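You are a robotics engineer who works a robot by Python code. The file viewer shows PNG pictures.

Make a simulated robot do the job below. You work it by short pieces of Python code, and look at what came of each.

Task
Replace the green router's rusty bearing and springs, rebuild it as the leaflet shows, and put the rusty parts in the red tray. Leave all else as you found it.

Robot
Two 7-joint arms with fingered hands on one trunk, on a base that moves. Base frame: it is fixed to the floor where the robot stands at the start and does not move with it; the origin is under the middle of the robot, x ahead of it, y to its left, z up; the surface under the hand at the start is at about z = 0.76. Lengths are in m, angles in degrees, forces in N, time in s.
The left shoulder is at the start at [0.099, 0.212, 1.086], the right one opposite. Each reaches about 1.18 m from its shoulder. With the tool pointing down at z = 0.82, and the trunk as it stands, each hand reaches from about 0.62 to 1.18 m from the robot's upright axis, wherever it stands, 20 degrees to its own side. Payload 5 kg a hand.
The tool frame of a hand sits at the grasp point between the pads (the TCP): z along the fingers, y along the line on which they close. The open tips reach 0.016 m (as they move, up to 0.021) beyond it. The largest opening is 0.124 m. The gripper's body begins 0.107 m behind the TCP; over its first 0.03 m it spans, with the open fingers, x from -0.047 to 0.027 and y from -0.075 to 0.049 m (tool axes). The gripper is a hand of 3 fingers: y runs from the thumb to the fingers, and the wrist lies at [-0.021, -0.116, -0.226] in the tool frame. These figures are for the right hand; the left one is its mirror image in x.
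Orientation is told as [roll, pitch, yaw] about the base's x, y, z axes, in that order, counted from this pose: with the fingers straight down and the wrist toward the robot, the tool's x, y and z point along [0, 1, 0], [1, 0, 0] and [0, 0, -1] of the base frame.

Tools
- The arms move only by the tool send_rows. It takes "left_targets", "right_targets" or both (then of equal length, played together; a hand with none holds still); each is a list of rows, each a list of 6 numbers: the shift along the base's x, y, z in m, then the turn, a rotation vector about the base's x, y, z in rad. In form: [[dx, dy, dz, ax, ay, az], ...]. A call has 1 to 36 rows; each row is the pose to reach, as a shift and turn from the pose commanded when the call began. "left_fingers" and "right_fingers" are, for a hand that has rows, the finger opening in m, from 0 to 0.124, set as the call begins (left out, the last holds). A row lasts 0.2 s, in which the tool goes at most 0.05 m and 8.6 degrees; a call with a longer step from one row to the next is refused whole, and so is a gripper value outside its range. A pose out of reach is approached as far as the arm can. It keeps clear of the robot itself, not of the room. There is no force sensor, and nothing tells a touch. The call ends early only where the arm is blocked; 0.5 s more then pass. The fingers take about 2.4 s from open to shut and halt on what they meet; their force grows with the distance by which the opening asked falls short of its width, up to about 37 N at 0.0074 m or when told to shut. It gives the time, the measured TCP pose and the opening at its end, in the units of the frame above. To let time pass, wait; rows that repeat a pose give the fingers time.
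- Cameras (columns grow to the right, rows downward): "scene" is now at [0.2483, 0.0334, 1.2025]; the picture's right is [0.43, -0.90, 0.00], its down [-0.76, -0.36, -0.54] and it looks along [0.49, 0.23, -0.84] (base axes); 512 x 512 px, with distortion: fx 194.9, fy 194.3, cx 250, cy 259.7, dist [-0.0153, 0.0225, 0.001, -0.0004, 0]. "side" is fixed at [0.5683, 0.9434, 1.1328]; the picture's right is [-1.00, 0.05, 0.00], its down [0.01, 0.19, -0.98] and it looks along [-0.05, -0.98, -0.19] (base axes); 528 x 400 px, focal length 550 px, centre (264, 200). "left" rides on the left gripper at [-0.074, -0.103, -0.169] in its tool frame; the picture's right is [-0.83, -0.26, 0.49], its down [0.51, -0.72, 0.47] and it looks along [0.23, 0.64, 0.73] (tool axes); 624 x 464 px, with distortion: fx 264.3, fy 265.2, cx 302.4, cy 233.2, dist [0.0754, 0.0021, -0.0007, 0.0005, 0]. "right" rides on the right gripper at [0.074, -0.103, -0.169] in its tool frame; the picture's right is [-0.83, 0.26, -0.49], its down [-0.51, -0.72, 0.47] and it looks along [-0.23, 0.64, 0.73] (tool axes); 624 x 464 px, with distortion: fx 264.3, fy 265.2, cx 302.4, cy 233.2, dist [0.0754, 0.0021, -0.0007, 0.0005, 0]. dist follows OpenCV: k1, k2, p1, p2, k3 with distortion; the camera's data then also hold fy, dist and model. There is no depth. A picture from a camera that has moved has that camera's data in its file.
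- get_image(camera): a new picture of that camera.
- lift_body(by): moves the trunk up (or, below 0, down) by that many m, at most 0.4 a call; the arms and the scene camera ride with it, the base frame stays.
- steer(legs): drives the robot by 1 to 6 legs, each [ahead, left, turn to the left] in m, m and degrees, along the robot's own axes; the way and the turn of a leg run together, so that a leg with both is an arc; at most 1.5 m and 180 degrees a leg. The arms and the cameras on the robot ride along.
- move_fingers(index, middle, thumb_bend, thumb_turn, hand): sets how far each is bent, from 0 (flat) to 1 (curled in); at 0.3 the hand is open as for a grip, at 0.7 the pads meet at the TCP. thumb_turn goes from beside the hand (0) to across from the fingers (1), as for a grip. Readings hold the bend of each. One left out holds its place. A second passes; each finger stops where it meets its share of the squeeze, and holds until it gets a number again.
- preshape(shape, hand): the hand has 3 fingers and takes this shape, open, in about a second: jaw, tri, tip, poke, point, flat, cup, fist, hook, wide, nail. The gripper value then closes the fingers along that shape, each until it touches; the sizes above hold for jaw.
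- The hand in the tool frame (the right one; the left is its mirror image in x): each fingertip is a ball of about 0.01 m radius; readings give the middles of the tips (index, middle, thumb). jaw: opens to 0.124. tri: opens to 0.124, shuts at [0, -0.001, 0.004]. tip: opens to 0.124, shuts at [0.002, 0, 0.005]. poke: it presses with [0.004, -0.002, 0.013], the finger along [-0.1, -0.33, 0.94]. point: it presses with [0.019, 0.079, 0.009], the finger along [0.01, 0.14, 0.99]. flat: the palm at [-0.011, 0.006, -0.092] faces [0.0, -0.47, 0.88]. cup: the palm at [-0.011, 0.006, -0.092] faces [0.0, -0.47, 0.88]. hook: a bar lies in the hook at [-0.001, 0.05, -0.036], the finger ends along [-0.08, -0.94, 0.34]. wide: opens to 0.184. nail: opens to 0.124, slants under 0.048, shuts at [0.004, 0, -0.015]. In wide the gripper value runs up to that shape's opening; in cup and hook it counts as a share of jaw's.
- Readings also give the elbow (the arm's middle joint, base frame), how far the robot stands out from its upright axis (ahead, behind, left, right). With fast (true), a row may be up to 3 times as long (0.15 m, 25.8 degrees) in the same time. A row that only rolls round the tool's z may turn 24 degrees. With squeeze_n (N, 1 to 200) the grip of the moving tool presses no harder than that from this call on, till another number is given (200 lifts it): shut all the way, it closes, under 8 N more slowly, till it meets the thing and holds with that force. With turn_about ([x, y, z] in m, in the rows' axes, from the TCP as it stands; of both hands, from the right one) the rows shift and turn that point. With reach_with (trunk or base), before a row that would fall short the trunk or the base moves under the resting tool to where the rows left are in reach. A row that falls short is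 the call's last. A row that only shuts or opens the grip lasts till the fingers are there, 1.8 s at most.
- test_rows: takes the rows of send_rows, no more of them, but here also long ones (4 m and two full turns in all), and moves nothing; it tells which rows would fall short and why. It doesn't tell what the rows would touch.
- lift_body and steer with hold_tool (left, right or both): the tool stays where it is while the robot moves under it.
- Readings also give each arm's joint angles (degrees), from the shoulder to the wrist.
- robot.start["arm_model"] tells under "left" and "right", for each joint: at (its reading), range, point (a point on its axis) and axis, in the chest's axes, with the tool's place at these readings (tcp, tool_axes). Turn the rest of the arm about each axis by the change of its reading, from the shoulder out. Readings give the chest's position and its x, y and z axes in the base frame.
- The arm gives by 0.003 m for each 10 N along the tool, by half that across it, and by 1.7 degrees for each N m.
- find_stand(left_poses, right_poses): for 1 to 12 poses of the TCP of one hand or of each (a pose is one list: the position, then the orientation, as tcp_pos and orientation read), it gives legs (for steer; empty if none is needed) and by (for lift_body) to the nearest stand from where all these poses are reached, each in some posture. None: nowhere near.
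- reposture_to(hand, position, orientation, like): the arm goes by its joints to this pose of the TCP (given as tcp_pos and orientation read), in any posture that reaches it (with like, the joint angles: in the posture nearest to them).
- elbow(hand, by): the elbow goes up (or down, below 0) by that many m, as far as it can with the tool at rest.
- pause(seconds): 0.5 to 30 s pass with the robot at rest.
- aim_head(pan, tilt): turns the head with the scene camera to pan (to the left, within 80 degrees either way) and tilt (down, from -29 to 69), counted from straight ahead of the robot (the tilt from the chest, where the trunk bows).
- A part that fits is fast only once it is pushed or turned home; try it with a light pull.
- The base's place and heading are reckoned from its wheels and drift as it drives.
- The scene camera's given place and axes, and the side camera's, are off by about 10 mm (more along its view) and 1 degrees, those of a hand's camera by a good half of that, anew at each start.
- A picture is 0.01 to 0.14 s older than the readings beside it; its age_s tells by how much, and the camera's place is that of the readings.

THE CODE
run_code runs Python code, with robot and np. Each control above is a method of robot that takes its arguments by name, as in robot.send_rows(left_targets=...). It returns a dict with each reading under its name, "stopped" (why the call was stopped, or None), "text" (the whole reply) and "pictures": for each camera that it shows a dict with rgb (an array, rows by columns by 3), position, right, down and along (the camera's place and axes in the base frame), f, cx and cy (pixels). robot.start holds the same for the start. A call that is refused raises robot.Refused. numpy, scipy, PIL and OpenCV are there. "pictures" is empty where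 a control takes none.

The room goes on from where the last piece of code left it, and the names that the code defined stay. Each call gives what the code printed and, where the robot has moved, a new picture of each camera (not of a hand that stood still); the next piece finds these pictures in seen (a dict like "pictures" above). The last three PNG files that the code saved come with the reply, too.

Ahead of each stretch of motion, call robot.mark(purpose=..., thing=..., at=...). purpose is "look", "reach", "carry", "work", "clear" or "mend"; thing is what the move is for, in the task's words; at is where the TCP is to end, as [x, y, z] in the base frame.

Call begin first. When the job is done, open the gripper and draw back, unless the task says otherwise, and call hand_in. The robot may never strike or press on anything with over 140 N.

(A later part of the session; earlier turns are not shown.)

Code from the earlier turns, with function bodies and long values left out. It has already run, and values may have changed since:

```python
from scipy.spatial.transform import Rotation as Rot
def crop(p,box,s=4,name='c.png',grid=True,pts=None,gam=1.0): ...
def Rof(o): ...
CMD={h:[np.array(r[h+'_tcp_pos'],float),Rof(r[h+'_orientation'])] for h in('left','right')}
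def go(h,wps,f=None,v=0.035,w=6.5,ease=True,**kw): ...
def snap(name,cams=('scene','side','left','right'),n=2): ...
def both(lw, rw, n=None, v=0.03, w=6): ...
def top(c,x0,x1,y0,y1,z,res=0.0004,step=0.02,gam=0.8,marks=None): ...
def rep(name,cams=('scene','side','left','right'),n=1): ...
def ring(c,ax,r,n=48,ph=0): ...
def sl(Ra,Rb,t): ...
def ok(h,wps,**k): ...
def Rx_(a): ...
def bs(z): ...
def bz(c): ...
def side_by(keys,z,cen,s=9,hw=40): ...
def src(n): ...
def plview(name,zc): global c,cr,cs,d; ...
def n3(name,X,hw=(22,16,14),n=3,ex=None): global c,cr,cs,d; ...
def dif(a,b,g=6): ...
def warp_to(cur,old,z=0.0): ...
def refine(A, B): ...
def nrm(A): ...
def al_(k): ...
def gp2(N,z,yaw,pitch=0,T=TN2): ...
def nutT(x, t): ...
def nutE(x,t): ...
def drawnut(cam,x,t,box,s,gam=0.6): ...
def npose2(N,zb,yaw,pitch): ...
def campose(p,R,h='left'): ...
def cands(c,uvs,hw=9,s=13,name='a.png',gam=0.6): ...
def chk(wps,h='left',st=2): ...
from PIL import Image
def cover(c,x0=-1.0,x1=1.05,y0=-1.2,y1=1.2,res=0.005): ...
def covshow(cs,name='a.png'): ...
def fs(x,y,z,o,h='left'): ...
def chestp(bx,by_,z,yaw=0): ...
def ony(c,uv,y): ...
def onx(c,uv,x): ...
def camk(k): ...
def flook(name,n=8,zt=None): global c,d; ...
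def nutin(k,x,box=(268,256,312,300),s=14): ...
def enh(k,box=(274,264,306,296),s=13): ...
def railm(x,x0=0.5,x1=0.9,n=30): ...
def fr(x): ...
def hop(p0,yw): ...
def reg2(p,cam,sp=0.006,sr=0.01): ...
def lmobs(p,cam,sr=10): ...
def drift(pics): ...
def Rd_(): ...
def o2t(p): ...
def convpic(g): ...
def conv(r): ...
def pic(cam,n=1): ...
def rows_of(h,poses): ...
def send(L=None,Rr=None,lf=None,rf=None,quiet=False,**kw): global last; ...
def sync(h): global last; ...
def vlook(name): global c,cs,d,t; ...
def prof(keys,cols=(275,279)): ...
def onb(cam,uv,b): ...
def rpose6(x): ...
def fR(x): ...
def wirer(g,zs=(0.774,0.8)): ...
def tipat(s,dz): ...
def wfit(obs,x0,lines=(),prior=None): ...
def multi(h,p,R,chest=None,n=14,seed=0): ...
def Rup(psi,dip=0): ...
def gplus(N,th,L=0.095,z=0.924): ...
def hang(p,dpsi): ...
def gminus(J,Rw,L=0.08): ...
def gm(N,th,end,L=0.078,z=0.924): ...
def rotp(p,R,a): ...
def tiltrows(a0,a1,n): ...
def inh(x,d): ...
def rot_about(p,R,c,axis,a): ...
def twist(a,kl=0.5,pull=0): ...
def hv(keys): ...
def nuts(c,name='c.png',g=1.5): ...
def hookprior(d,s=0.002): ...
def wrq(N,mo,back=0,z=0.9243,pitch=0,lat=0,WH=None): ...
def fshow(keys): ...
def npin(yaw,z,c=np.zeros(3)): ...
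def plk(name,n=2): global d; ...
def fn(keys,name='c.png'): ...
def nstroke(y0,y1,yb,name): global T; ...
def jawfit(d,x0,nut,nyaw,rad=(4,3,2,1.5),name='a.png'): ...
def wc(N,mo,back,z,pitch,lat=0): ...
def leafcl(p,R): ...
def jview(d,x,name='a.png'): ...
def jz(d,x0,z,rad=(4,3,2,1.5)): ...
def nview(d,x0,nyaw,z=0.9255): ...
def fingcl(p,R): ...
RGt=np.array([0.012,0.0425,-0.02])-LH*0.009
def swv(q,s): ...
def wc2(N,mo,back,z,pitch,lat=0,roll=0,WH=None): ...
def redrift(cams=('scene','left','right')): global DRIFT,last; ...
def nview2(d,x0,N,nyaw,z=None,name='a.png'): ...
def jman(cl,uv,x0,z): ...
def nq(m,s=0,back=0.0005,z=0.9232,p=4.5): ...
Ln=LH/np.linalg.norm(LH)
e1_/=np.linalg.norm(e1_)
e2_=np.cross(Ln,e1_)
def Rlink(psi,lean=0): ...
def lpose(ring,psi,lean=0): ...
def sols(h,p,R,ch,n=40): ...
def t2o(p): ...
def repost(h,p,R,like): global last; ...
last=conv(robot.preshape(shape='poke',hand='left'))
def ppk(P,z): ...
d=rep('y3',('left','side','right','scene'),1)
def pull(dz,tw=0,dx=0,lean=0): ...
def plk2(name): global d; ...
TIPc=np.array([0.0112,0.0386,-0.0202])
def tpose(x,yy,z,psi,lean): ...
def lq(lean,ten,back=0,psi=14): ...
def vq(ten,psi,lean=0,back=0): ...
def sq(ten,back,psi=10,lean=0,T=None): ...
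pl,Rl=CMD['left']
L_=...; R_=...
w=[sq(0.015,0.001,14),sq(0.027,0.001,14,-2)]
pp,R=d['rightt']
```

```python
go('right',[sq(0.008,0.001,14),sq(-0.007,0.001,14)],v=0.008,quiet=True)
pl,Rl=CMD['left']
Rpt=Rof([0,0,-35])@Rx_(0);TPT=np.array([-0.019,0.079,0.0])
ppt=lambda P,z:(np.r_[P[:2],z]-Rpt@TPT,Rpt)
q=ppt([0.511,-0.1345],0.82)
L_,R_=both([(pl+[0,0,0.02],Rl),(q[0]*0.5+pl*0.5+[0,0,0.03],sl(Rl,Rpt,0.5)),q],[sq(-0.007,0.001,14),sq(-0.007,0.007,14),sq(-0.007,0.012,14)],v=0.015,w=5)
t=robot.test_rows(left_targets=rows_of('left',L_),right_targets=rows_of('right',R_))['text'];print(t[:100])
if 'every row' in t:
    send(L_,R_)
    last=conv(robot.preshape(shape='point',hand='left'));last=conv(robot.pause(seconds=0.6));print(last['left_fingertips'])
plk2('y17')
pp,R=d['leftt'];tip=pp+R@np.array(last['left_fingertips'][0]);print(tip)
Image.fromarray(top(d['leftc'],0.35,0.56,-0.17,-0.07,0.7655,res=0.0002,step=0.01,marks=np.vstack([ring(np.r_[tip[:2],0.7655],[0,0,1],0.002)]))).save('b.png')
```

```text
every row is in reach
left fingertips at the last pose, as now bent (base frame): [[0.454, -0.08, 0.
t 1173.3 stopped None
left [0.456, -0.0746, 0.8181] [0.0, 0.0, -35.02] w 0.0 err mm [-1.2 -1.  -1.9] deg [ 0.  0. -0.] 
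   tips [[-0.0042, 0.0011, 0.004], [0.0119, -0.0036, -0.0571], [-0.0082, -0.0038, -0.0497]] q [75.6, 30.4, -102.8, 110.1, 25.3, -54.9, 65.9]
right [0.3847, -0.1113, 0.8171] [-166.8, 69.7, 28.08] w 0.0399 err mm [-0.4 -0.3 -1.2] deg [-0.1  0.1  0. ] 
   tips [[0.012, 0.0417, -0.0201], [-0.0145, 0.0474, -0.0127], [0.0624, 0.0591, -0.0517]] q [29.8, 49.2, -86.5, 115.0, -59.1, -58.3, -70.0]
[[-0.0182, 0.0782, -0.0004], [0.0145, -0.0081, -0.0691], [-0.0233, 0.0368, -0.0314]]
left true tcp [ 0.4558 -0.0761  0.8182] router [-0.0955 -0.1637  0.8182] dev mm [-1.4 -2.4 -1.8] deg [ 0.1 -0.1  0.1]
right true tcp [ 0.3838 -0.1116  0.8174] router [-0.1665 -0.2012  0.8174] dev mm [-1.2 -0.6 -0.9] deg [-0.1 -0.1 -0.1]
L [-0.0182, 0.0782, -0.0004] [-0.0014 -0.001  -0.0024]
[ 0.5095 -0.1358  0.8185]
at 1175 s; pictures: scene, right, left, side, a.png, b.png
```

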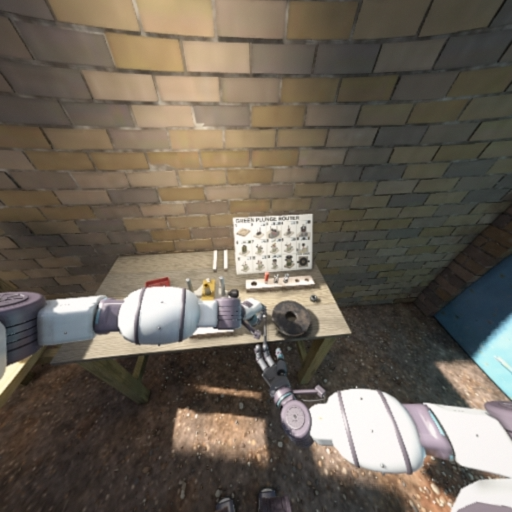

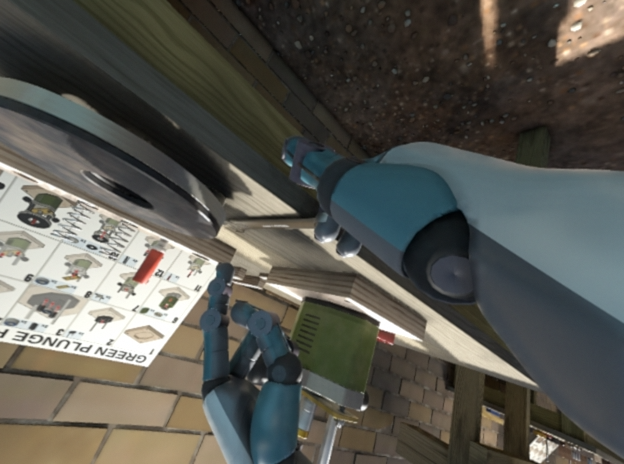

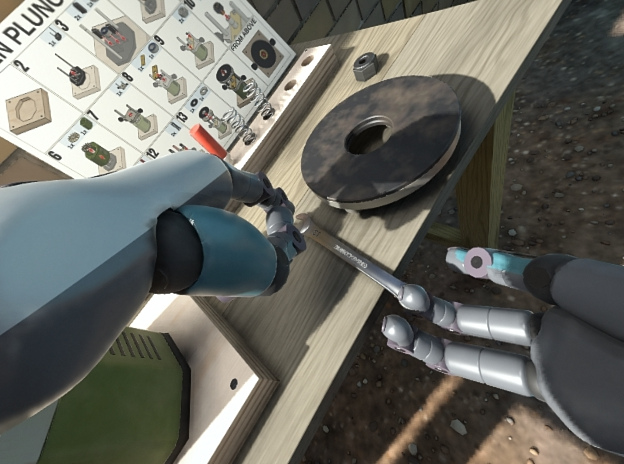

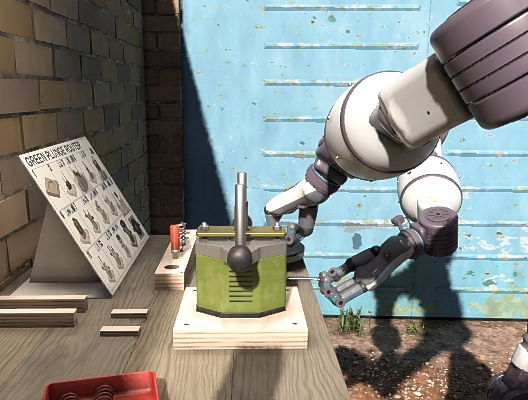

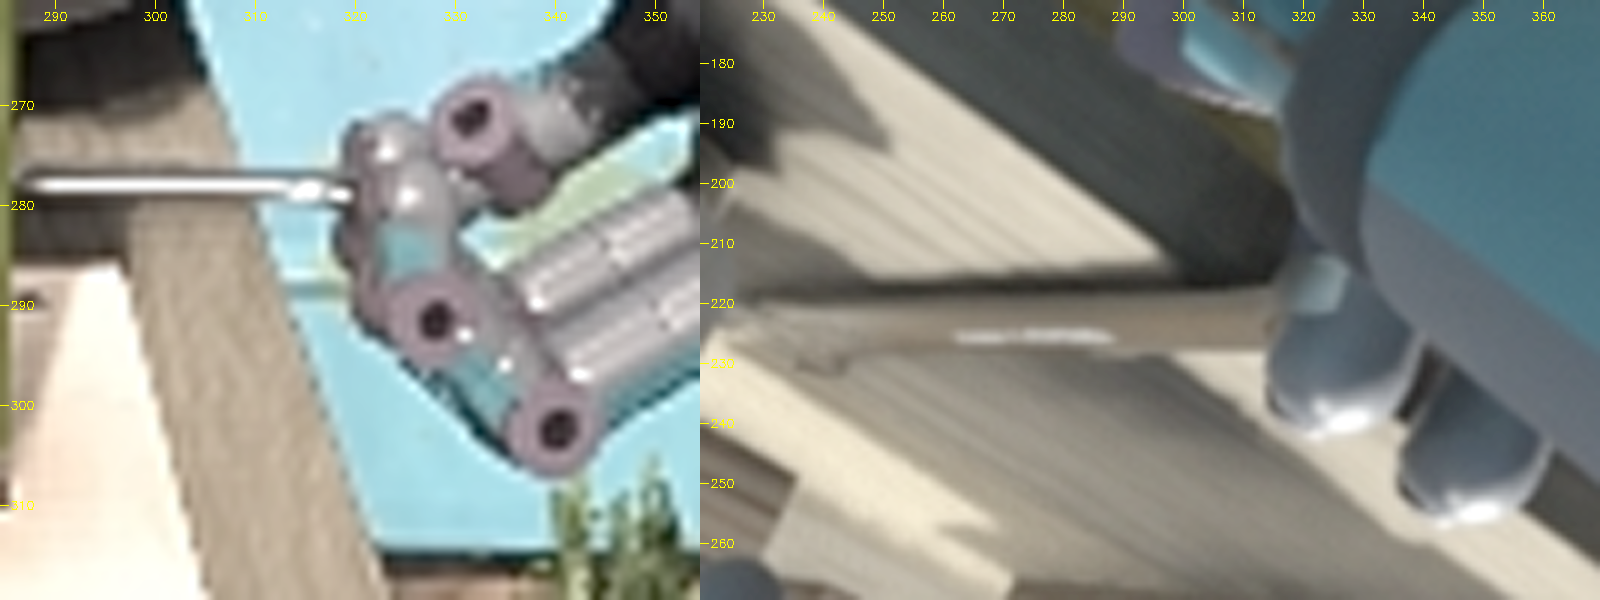

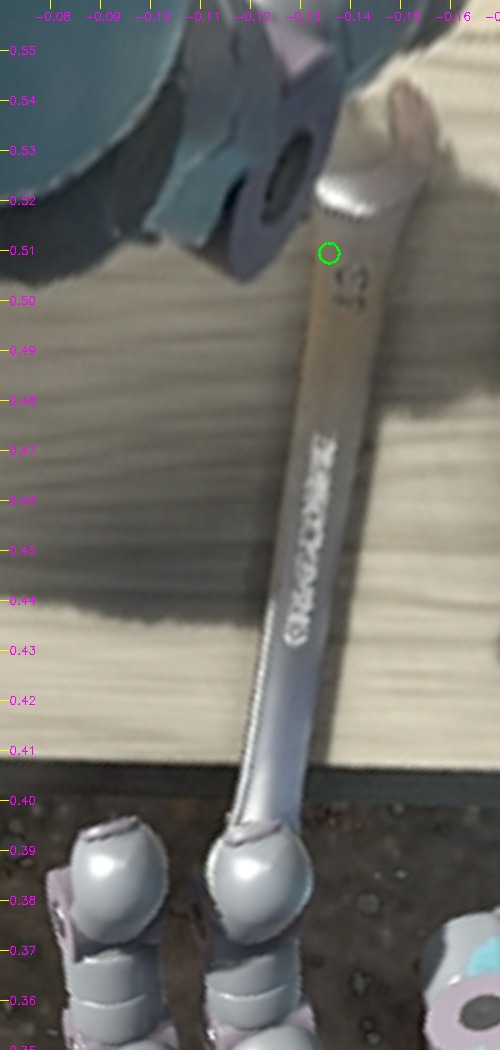

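```python
import inspect as _i
plk2('z0')
Image.fromarray(np.hstack([d['left']['rgb'],d['right']['rgb']])).save('b.png')
print({k:last[k] for k in last if k not in('text','pictures')})
```

```text
left true tcp [ 0.4558 -0.0761  0.8182] router [-0.0955 -0.1637  0.8182] dev mm [-1.4 -2.4 -1.8] deg [ 0.2 -0.1  0.1]
right true tcp [ 0.3838 -0.1116  0.8174] router [-0.1665 -0.2012  0.8174] dev mm [-1.3 -0.6 -0.9] deg [-0.1 -0.1 -0.1]
L [-0.0182, 0.0782, -0.0004] [-0.0014 -0.001  -0.0024]
{'stopped': None, 'clock': 1175.5, 'left_tcp_pos': [0.4558, -0.0746, 0.8176], 'left_orientation': [0.0, 0.0, -35.02], 'left_gripper_width': 0.0, 'left_shape': 'point', 'left_bend': [0.28, 1.0, 1.0, 0.86], 'left_fingertips': [[-0.0182, 0.0782, -0.0004], [0.0145, -0.0081, -0.0691], [-0.0233, 0.0368, -0.0314]], 'left_joint angles': [75.6, 30.4, -102.8, 110.1, 25.3, -54.9, 65.9], 'left_elbow': [0.3101, 0.4292, 1.1765], 'right_tcp_pos': [0.3846, -0.1113, 0.8168], 'right_orientation': [-167.0, 69.6, 27.88], 'right_gripper_width': 0.0401, 'right_shape': 'hook', 'right_bend': [0.59, 0.52, 0.34, 0.13], 'right_fingertips': [[0.0125, 0.0422, -0.0192], [-0.0145, 0.0474, -0.0127], [0.0624, 0.0591, -0.0517]], 'right_joint angles': [29.7, 49.2, -86.5, 114.9, -59.3, -58.3, -70.0], 'right_elbow': [0.0482, -0.5489, 1.0432], 'trunk travel left (down, up)': [-0.547, 0.016], 'robot x, y, heading': [-0.0878, 0.0023, -0.0], 'stands out': [0.612, 0.26, 0.504, 0.629], 'chest position': [-0.0913, 0.0001, 1.3702], 'chest axes': [[0.9829, 0.0098, -0.184], [-0.0099, 1.0, 0.0], [0.184, 0.0018, 0.9829]], 'head pan, tilt': [-7.9, 42.0], '_conv': True}
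at 1175 s; pictures: a.png, b.png
```

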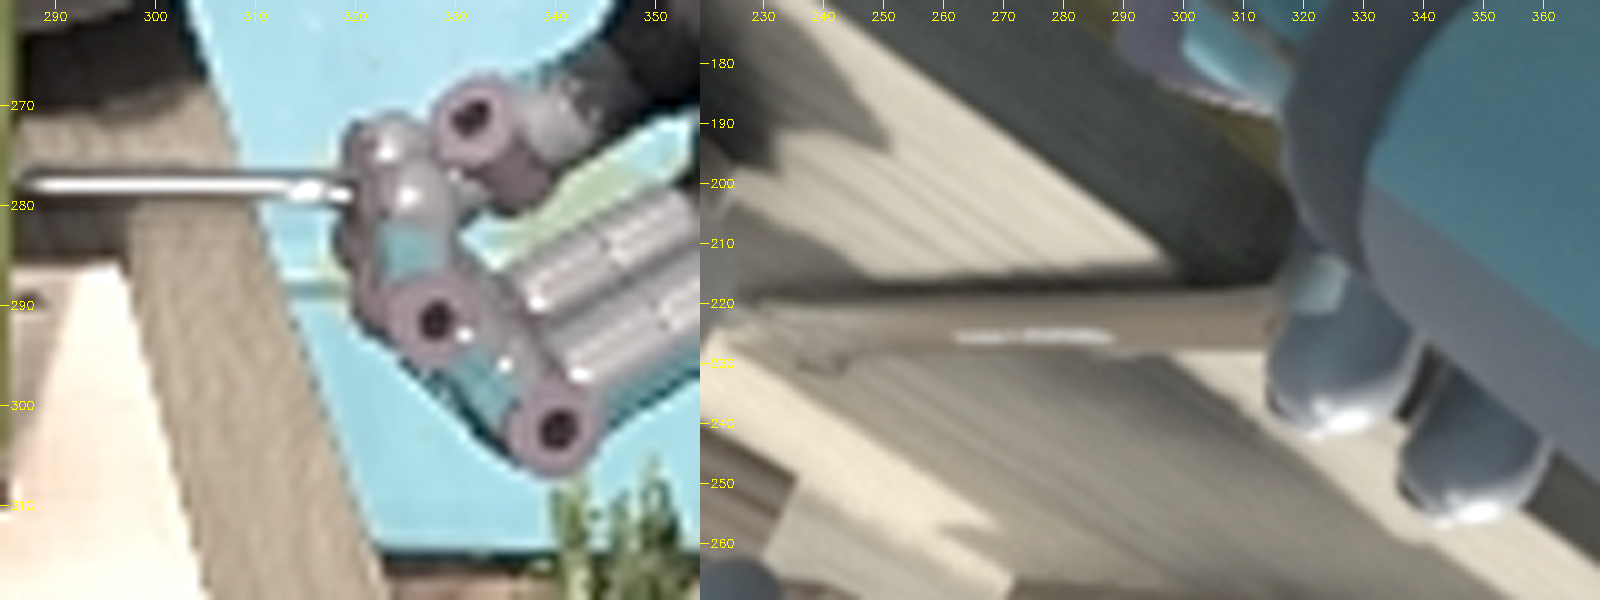

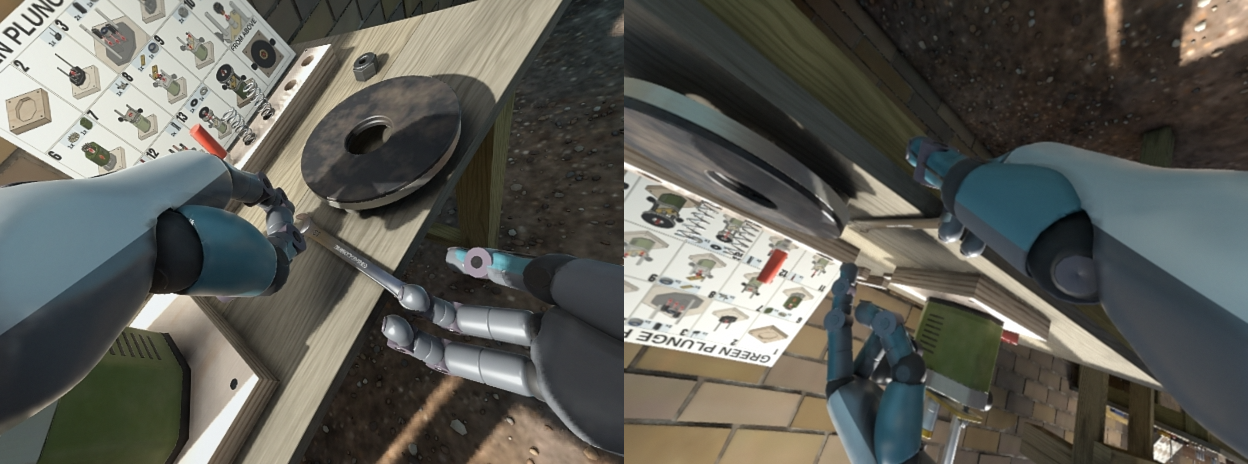

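```python
d=rep('z0',('left','side','right'),6)
crop(d['leftc'],(360,255,480,375),10,'a.png',gam=0.7)
crop(d['rightc'],(290,195,360,265),14,'b.png',gam=0.6)
print(Ln,e1_,e2_,TIPc,RGt)
```

```text
left true tcp [ 0.4558 -0.0761  0.8182] router [-0.0955 -0.1637  0.8182] dev mm [-1.4 -2.4 -1.8] deg [ 0.2 -0.1  0.1]
right true tcp [ 0.3838 -0.1116  0.8174] router [-0.1665 -0.2012  0.8174] dev mm [-1.2 -0.6 -0.9] deg [-0.1 -0.1 -0.1]
[-0.0798 -0.9374  0.3391] [0.0288 0.3378 0.9408] [-0.9964  0.0848 -0.    ] [ 0.0112  0.0386 -0.0202] [ 0.0127  0.051  -0.0231]
at 1175 s; pictures: a.png, b.png
```

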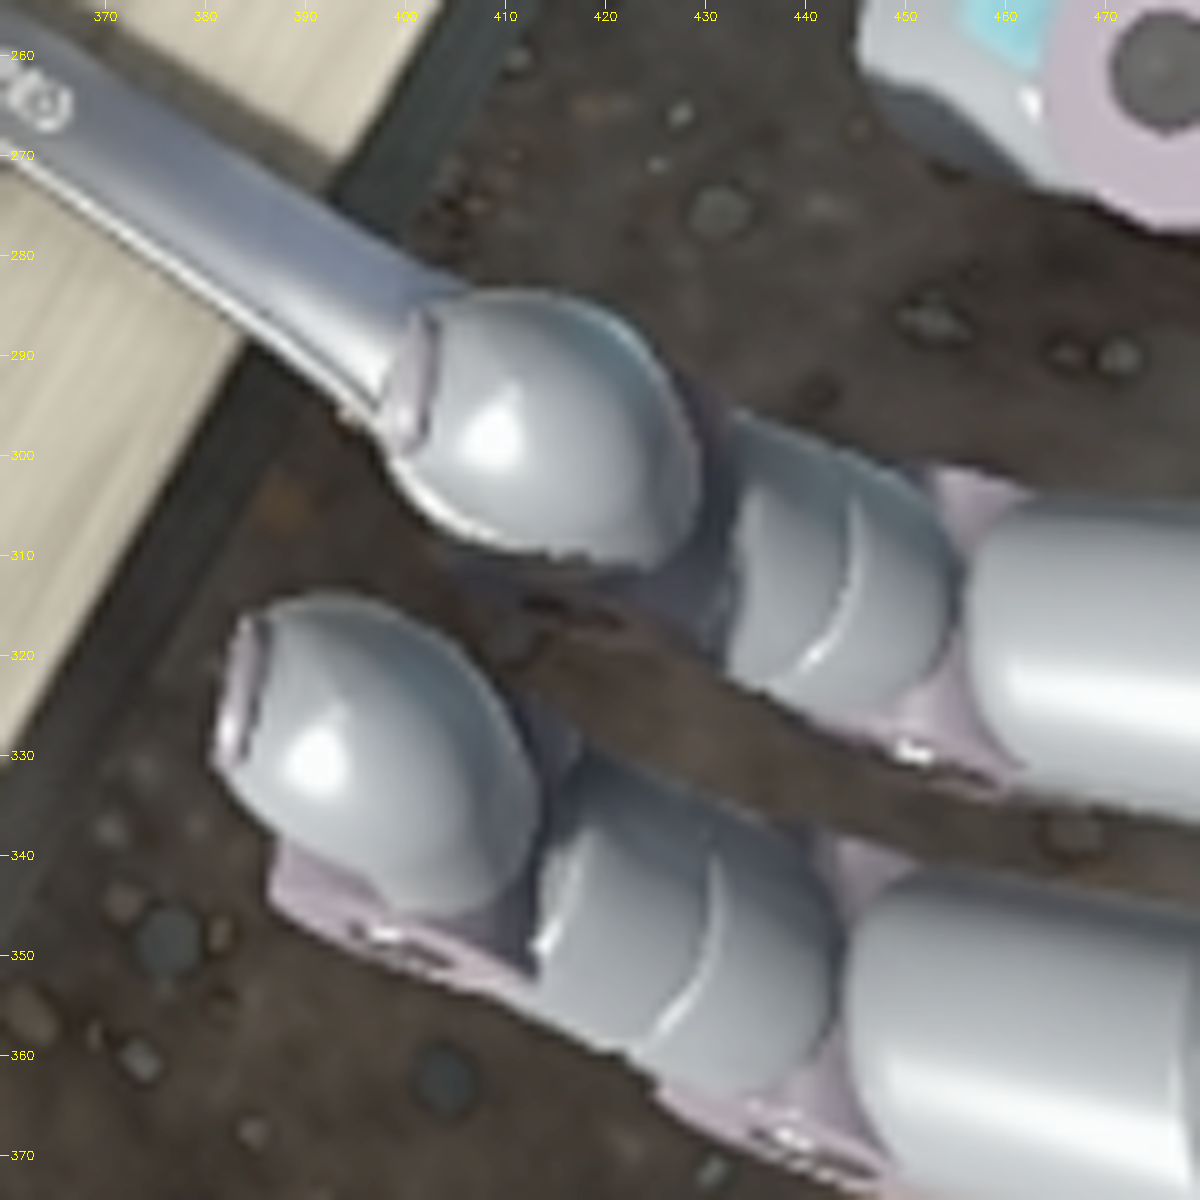

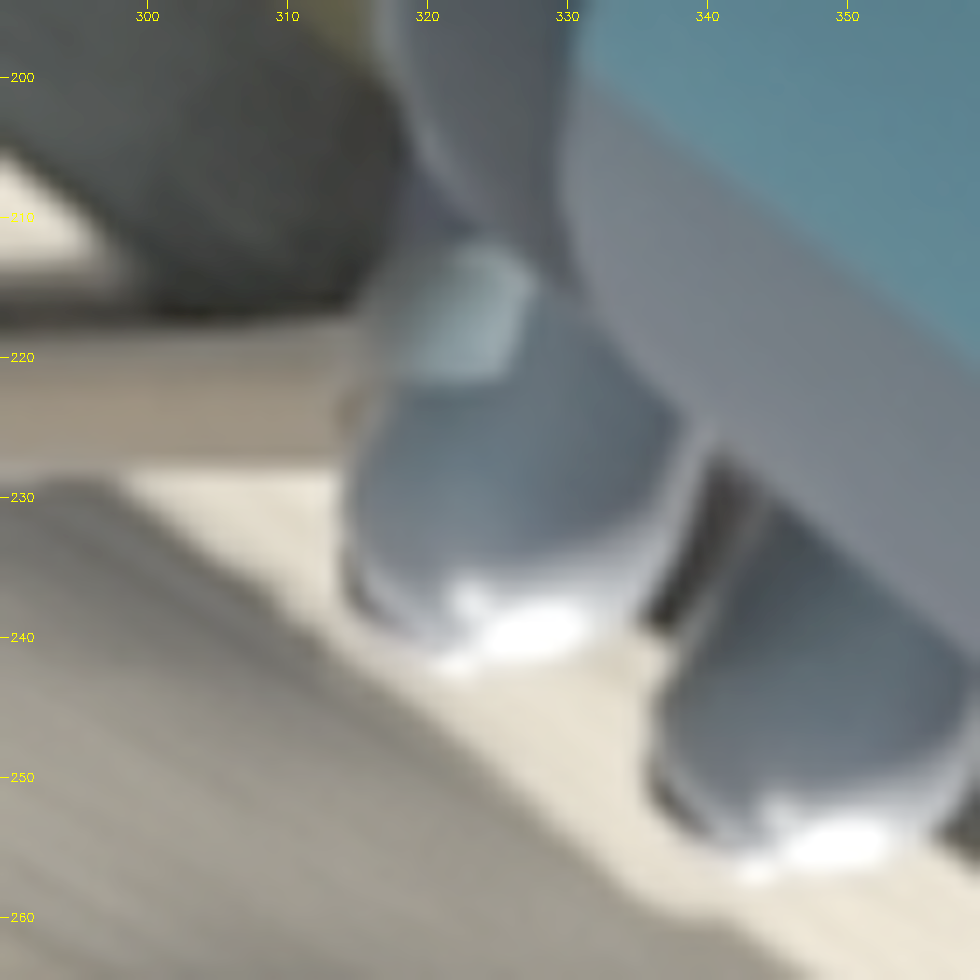

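```python
robot.mark(purpose='mend',thing='wrench (pin it to the bench to draw the finger out of its ring)',at=list(ppt([0.511,-0.1390],0.766)[0]))
PL=[0.511,-0.1388]
wps=[ppt(PL,0.795)+(0.03,),ppt(PL,0.776)+(0.012,),ppt(PL,0.766)+(0.004,)]
print(ok('left',wps))
r=go('left',wps)
plk2('z1')
def tipw(h,i=0):
    return np.array(last[h+'_tcp_pos'])+Rof(last[h+'_orientation'])@np.array(last[h+'_fingertips'][i])
print(tipw('left'),tipw('right'),last['left_bend'])
crop(d['leftc'],(230,150,470,370),5,'b.png',gam=0.8)
```

```text
True
t 1177.4 stopped None
left [0.4564, -0.0785, 0.7699] [-0.2, -1.4, -35.12] w 0.0 err mm [-0.8 -0.6  3.9] deg [-1.  -1.  -0.1] 
   tips [[-0.0192, 0.0782, -0.0014], [0.0145, -0.0081, -0.0691], [-0.0233, 0.0368, -0.0314]] q [71.5, 29.2, -103.4, 105.5, 19.6, -51.0, 67.5]
left true tcp [ 0.4573 -0.0801  0.7696] router [-0.0939 -0.1677  0.7696] dev mm [ 0.2 -2.2  3.6] deg [-1.  -1.1 -0. ]
right true tcp [ 0.3837 -0.1116  0.8174] router [-0.1666 -0.2012  0.8174] dev mm [-1.3 -0.6 -0.9] deg [-0.1 -0.2 -0. ]
L [-0.0192, 0.0782, -0.0014] [-0.0008 -0.0006  0.0039]
[ 0.5093 -0.1392  0.7733] [ 0.3817 -0.1211  0.7696] [0.27, 1.0, 1.0, 0.86]
at 1177 s; pictures: scene, left, side, a.png, b.png
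```

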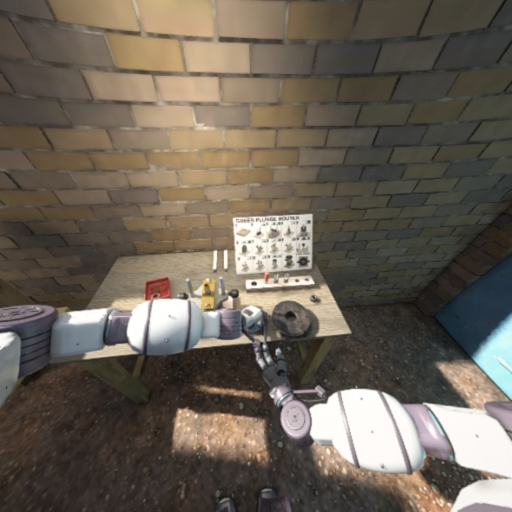

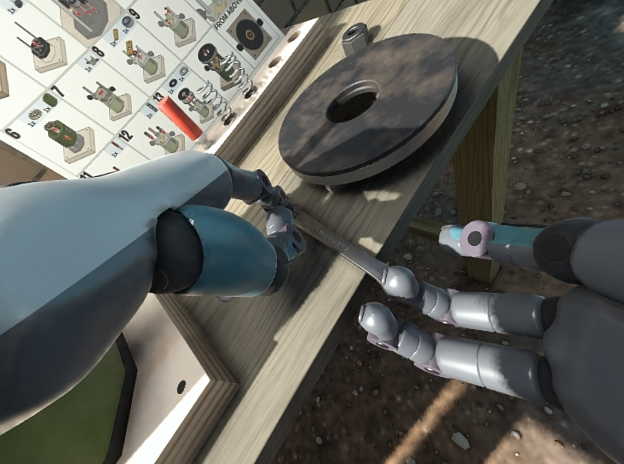

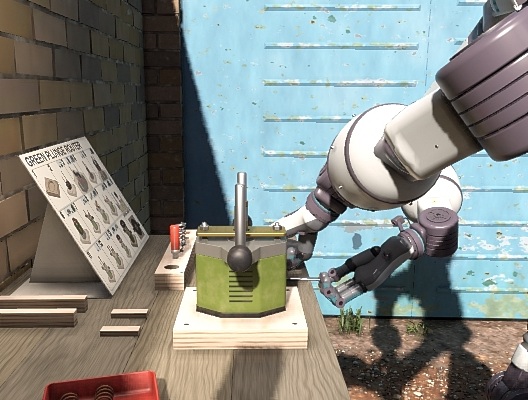

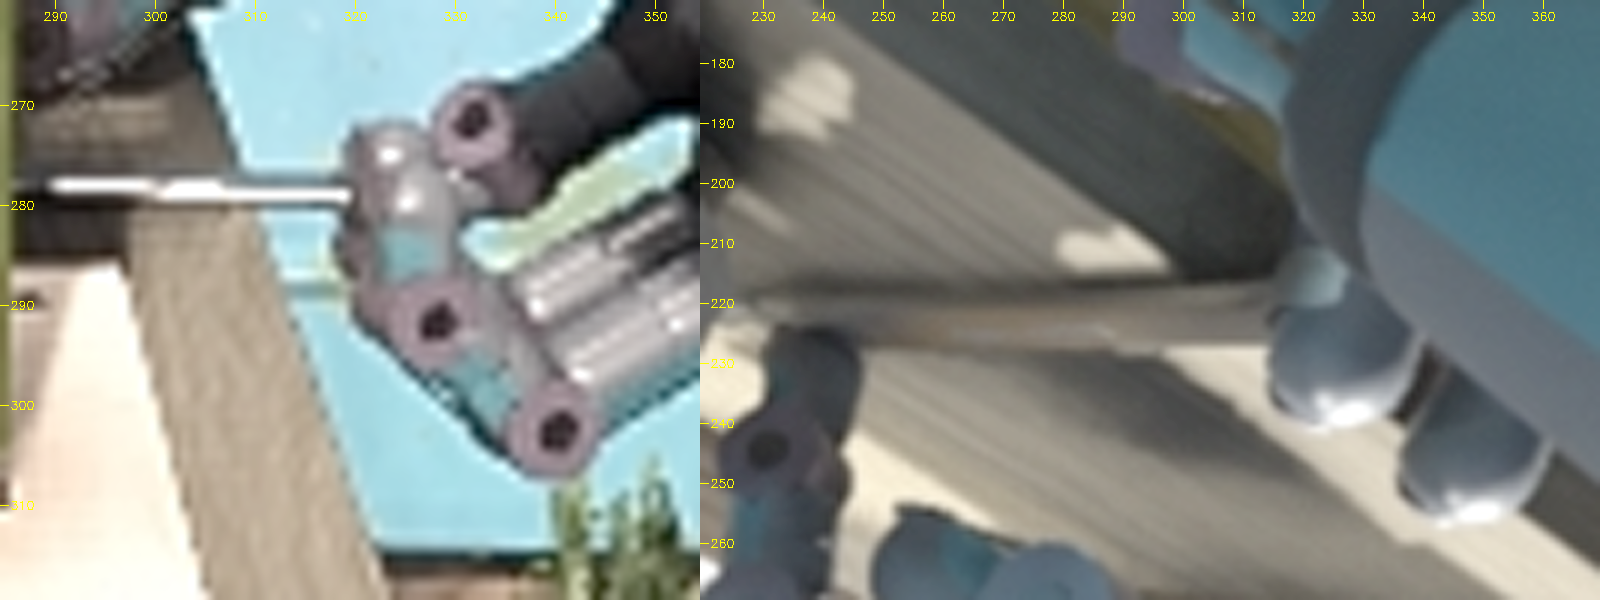

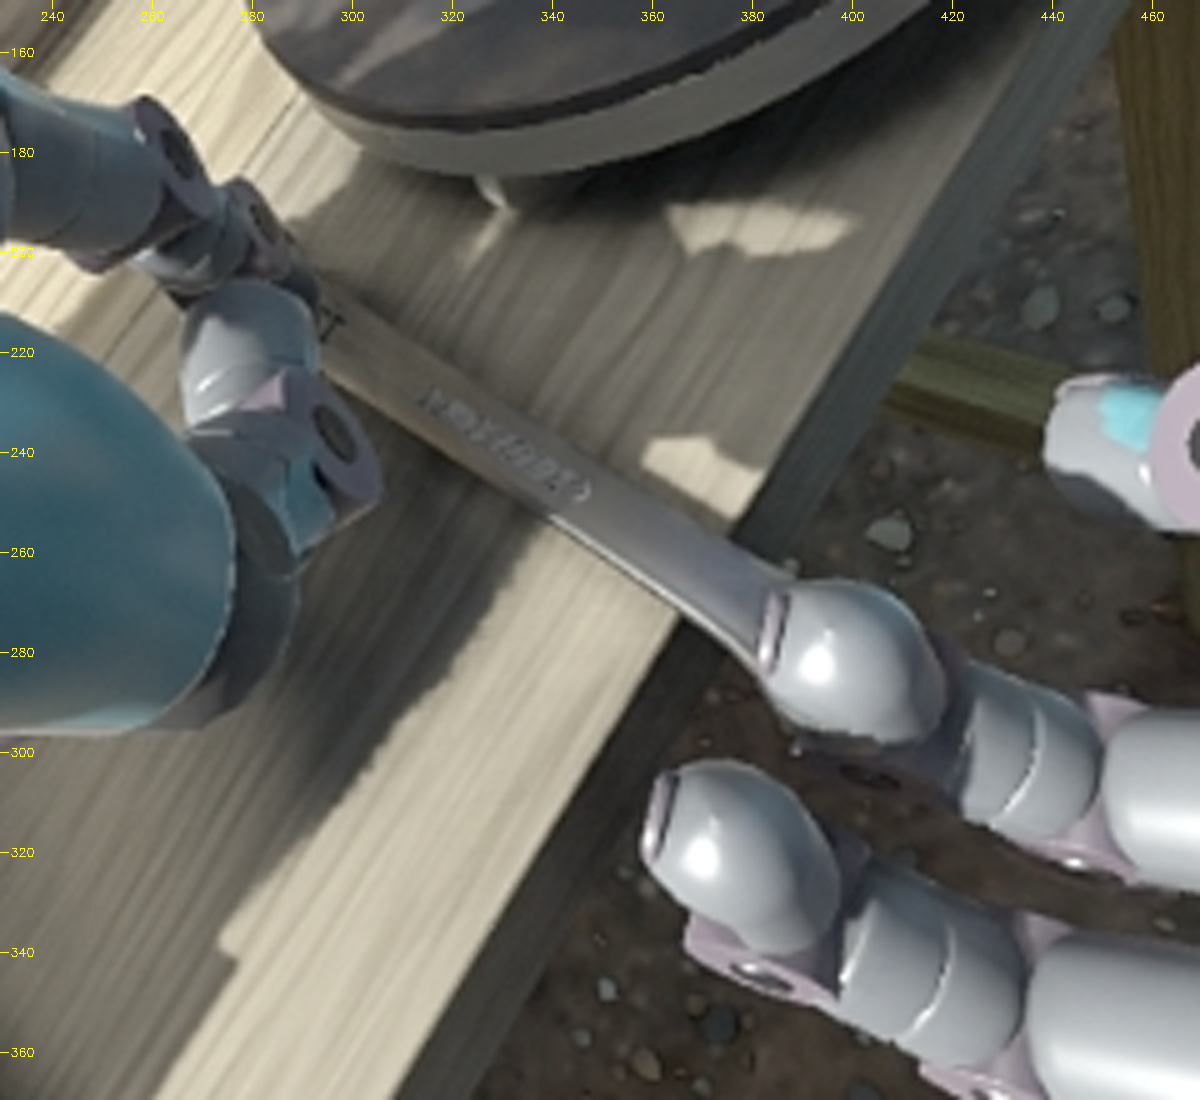

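```python
def st(name,pic=True):
    global d
    eR=(np.array(last['right_tcp_pos'])-CMD['right'][0])*1e3
    aR=np.degrees(Rot.from_matrix(Rof(last['right_orientation'])@CMD['right'][1].T).as_rotvec())
    eL=(np.array(last['left_tcp_pos'])-CMD['left'][0])*1e3
    aL=np.degrees(Rot.from_matrix(Rof(last['left_orientation'])@CMD['left'][1].T).as_rotvec())
    print(name,'Rtip',tipw('right').round(4),'intool',last['right_fingertips'][0],'bend',last['right_bend'][0],'err',eR.round(1),aR.round(1))
    print('    Ltip',tipw('left').round(4),last['left_fingertips'][0],'err',eL.round(1),aL.round(1))
    if pic:
        d=snap(name,('left','side'),1)
        return np.vstack([crop(d['side'],(280,255,360,315),6,None,gam=0.8),crop(d['left'],(320,230,440,320),4,None,gam=0.8)])
r=go('left',[ppt(PL,0.761)+(0.003,)],quiet=True)
ims=[st('z2')]
def tq(ten,back,psi,lean): return sq(ten+0.009*np.sin(np.radians(lean)),back,psi,lean)
print(ok('right',[tq(0.014,0.016,14,0),tq(0.014,0.016,14,15),tq(0.014,0.016,14,30)]))
r=go('right',[tq(0.014,0.016,14,0)+(0.005,)],quiet=True);ims.append(st('z3'))
r=go('right',[tq(0.014,0.016,14,15)],w=3,quiet=True);ims.append(st('z4'))
Image.fromarray(np.hstack(ims)).save('a.png')
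```

```text
z2 Rtip [ 0.3839 -0.1224  0.7698] intool [0.0131, 0.0427, -0.0189] bend 0.58 err [-0.9 -1.4 -1. ] [-0.1 -0.4 -0. ]
    Ltip [ 0.5116 -0.1405  0.7711] [-0.0187, 0.0791, 0.0005] err [ 0.6 -1.7  6.5] [-2.2 -1.9 -0.2]
True
z3 Rtip [ 0.3808 -0.1211  0.7663] intool [0.0112, 0.0334, -0.0202] bend 0.68 err [4.3 0.2 8. ] [-0.7 -0.9 -0.2]
    Ltip [ 0.5101 -0.1396  0.7726] [-0.0195, 0.0779, 0.0001] err [ 0.3 -1.2  7.6] [-2.1 -2.1  0.1]
z4 Rtip [ 0.3809 -0.1226  0.7656] intool [0.0123, 0.0407, -0.019] bend 0.59 err [ 0.5 -1.7 15.4] [-0.7 -0.8 -0.2]
    Ltip [ 0.5092 -0.1407  0.7729] [-0.0195, 0.0779, 0.0001] err [-0.7 -2.4  8. ] [-2.  -2.   0.2]
at 1182 s; pictures: scene, right, side, a.png
```

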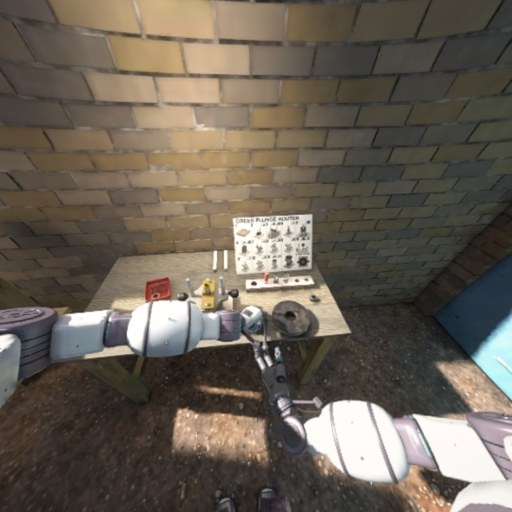

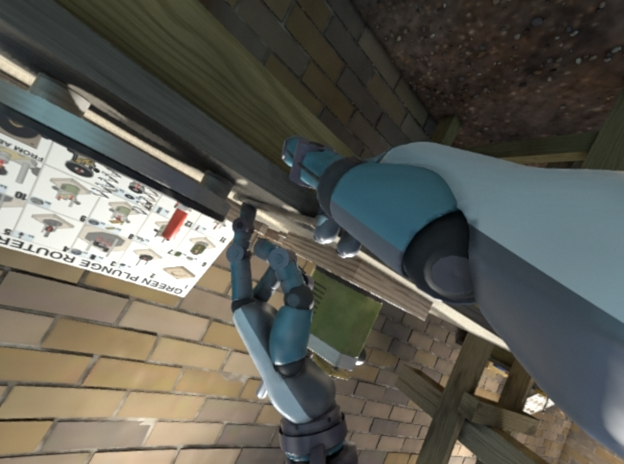

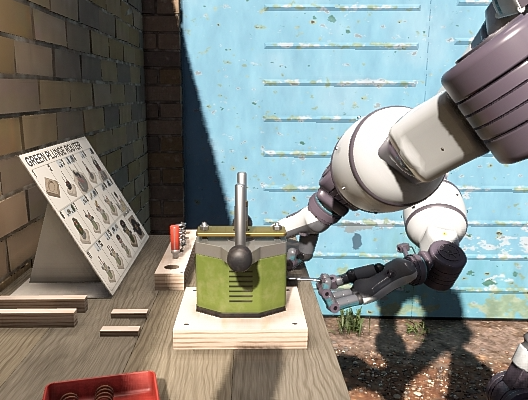

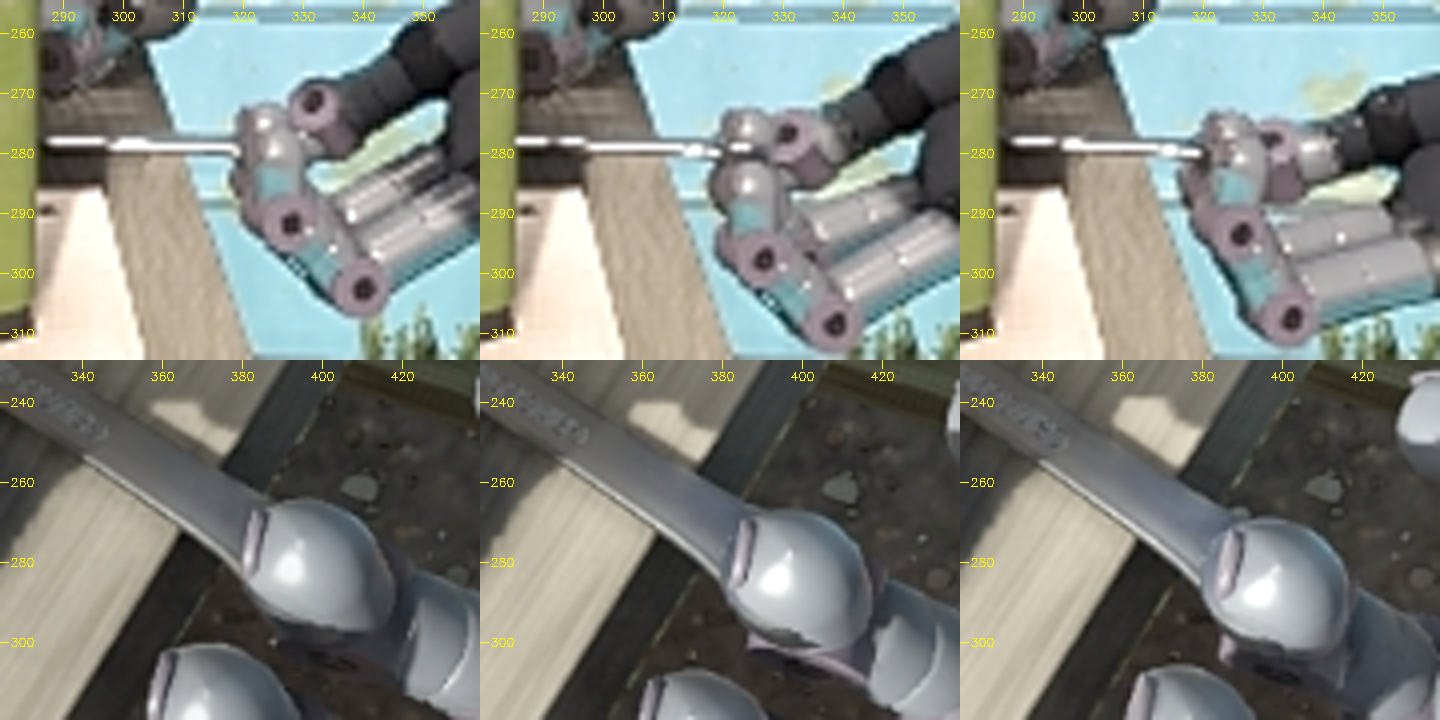

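```python
ims=[]
print(ok('right',[tq(0.014,0.016,14,30),tq(0.014,0.016,14,42)]))
r=go('right',[tq(0.014,0.016,14,30)],w=3,quiet=True);ims.append(st('z5'))
if tipw('right')[2]>0.757:
    r=go('right',[tq(0.014,0.016,14,40)],w=3,quiet=True);ims.append(st('z6'))
Image.fromarray(np.hstack(ims)).save('a.png')
```

```text
True
z5 Rtip [ 0.3806 -0.1213  0.7641] intool [0.0124, 0.0438, -0.0177] bend 0.55 err [-2.5 -1.5 16.6] [-0.1 -0.1 -0.8]
    Ltip [ 0.5087 -0.1421  0.7796] [-0.0195, 0.0779, 0.0001] err [-0.9 -3.6 13.1] [-2.7 -3.  -0. ]
z6 Rtip [ 0.3811 -0.1198  0.7623] intool [0.0124, 0.0442, -0.0169] bend 0.55 err [-2.4 -0.3 15.2] [-0.1  0.9 -0.7]
    Ltip [ 0.5096 -0.1435  0.7827] [-0.0195, 0.0779, 0.0001] err [ 0.3 -4.8 15. ] [-3.4 -3.5 -0.4]
at 1186 s; pictures: scene, right, left, side, a.png
```

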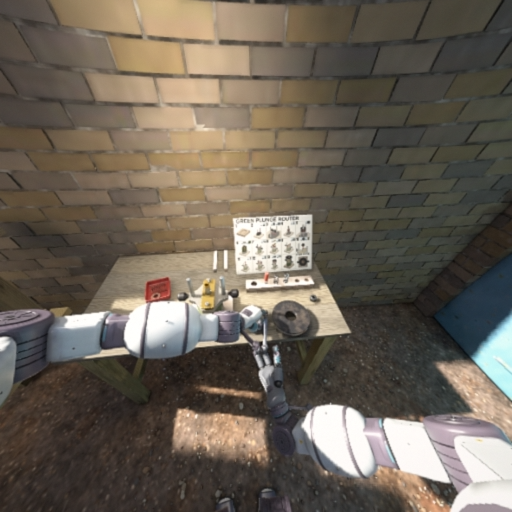

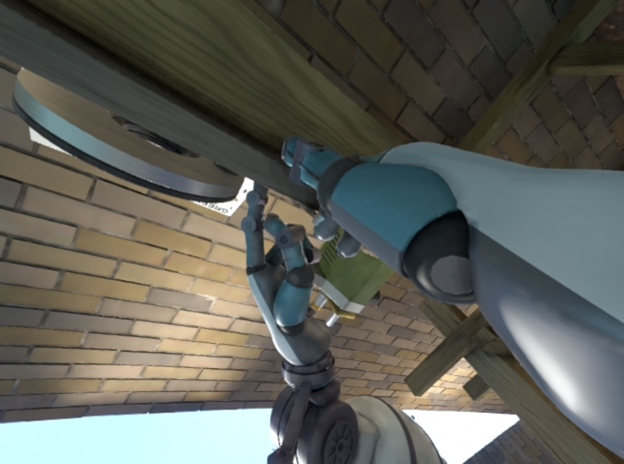

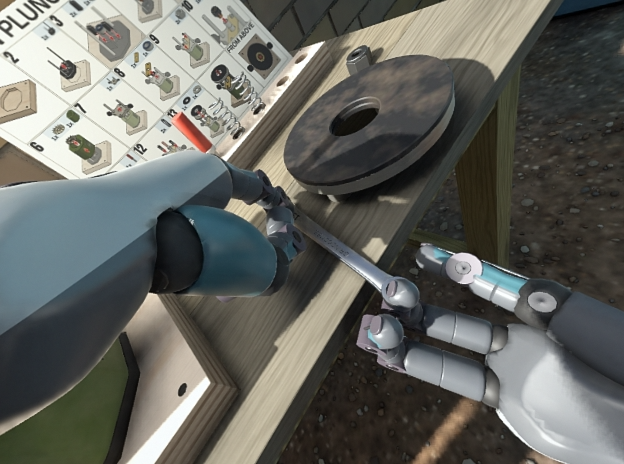

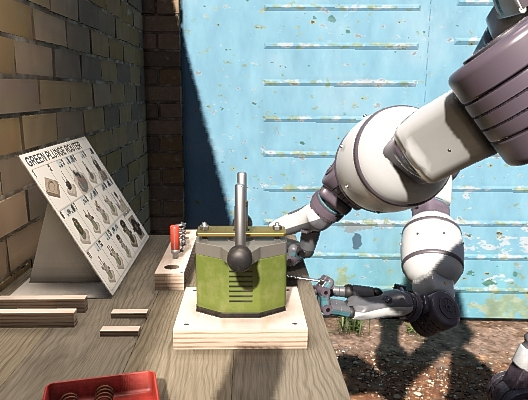

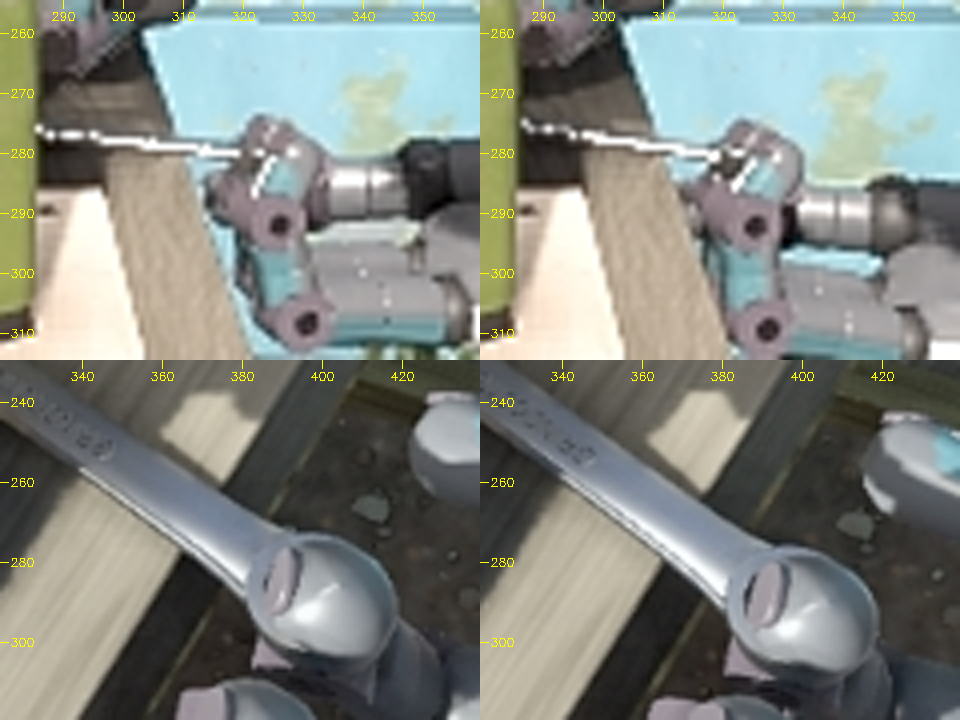

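```python
d=rep('z6b',('left','side','right'),8)
A=crop(d['leftc'],(365,255,445,335),12,None,gam=0.8)
B=crop(d['sidec'],(300,265,350,315),19,None,gam=0.8)
Image.fromarray(A).save('a.png');Image.fromarray(B).save('b.png')
crop(d['rightc'],(295,195,365,265),13,'c.png',gam=0.6)
print(last['right_joint angles'],last['left_joint angles'])
```

```text
left true tcp [ 0.4562 -0.0833  0.7764] router [-0.095  -0.171   0.7764] dev mm [-1.  -5.4 15.4] deg [-3.3 -3.5 -0.2]
right true tcp [ 0.3496 -0.1186  0.7984] router [-0.2005 -0.2091  0.7984] dev mm [-2.8 -0.5 13.5] deg [-0.2  0.8 -0.8]
[26.1, 36.1, -88.2, 84.3, -105.2, -82.0, -38.9] [70.5, 30.1, -102.9, 106.1, 15.3, -49.5, 69.6]
at 1186 s; pictures: a.png, b.png, c.png
```

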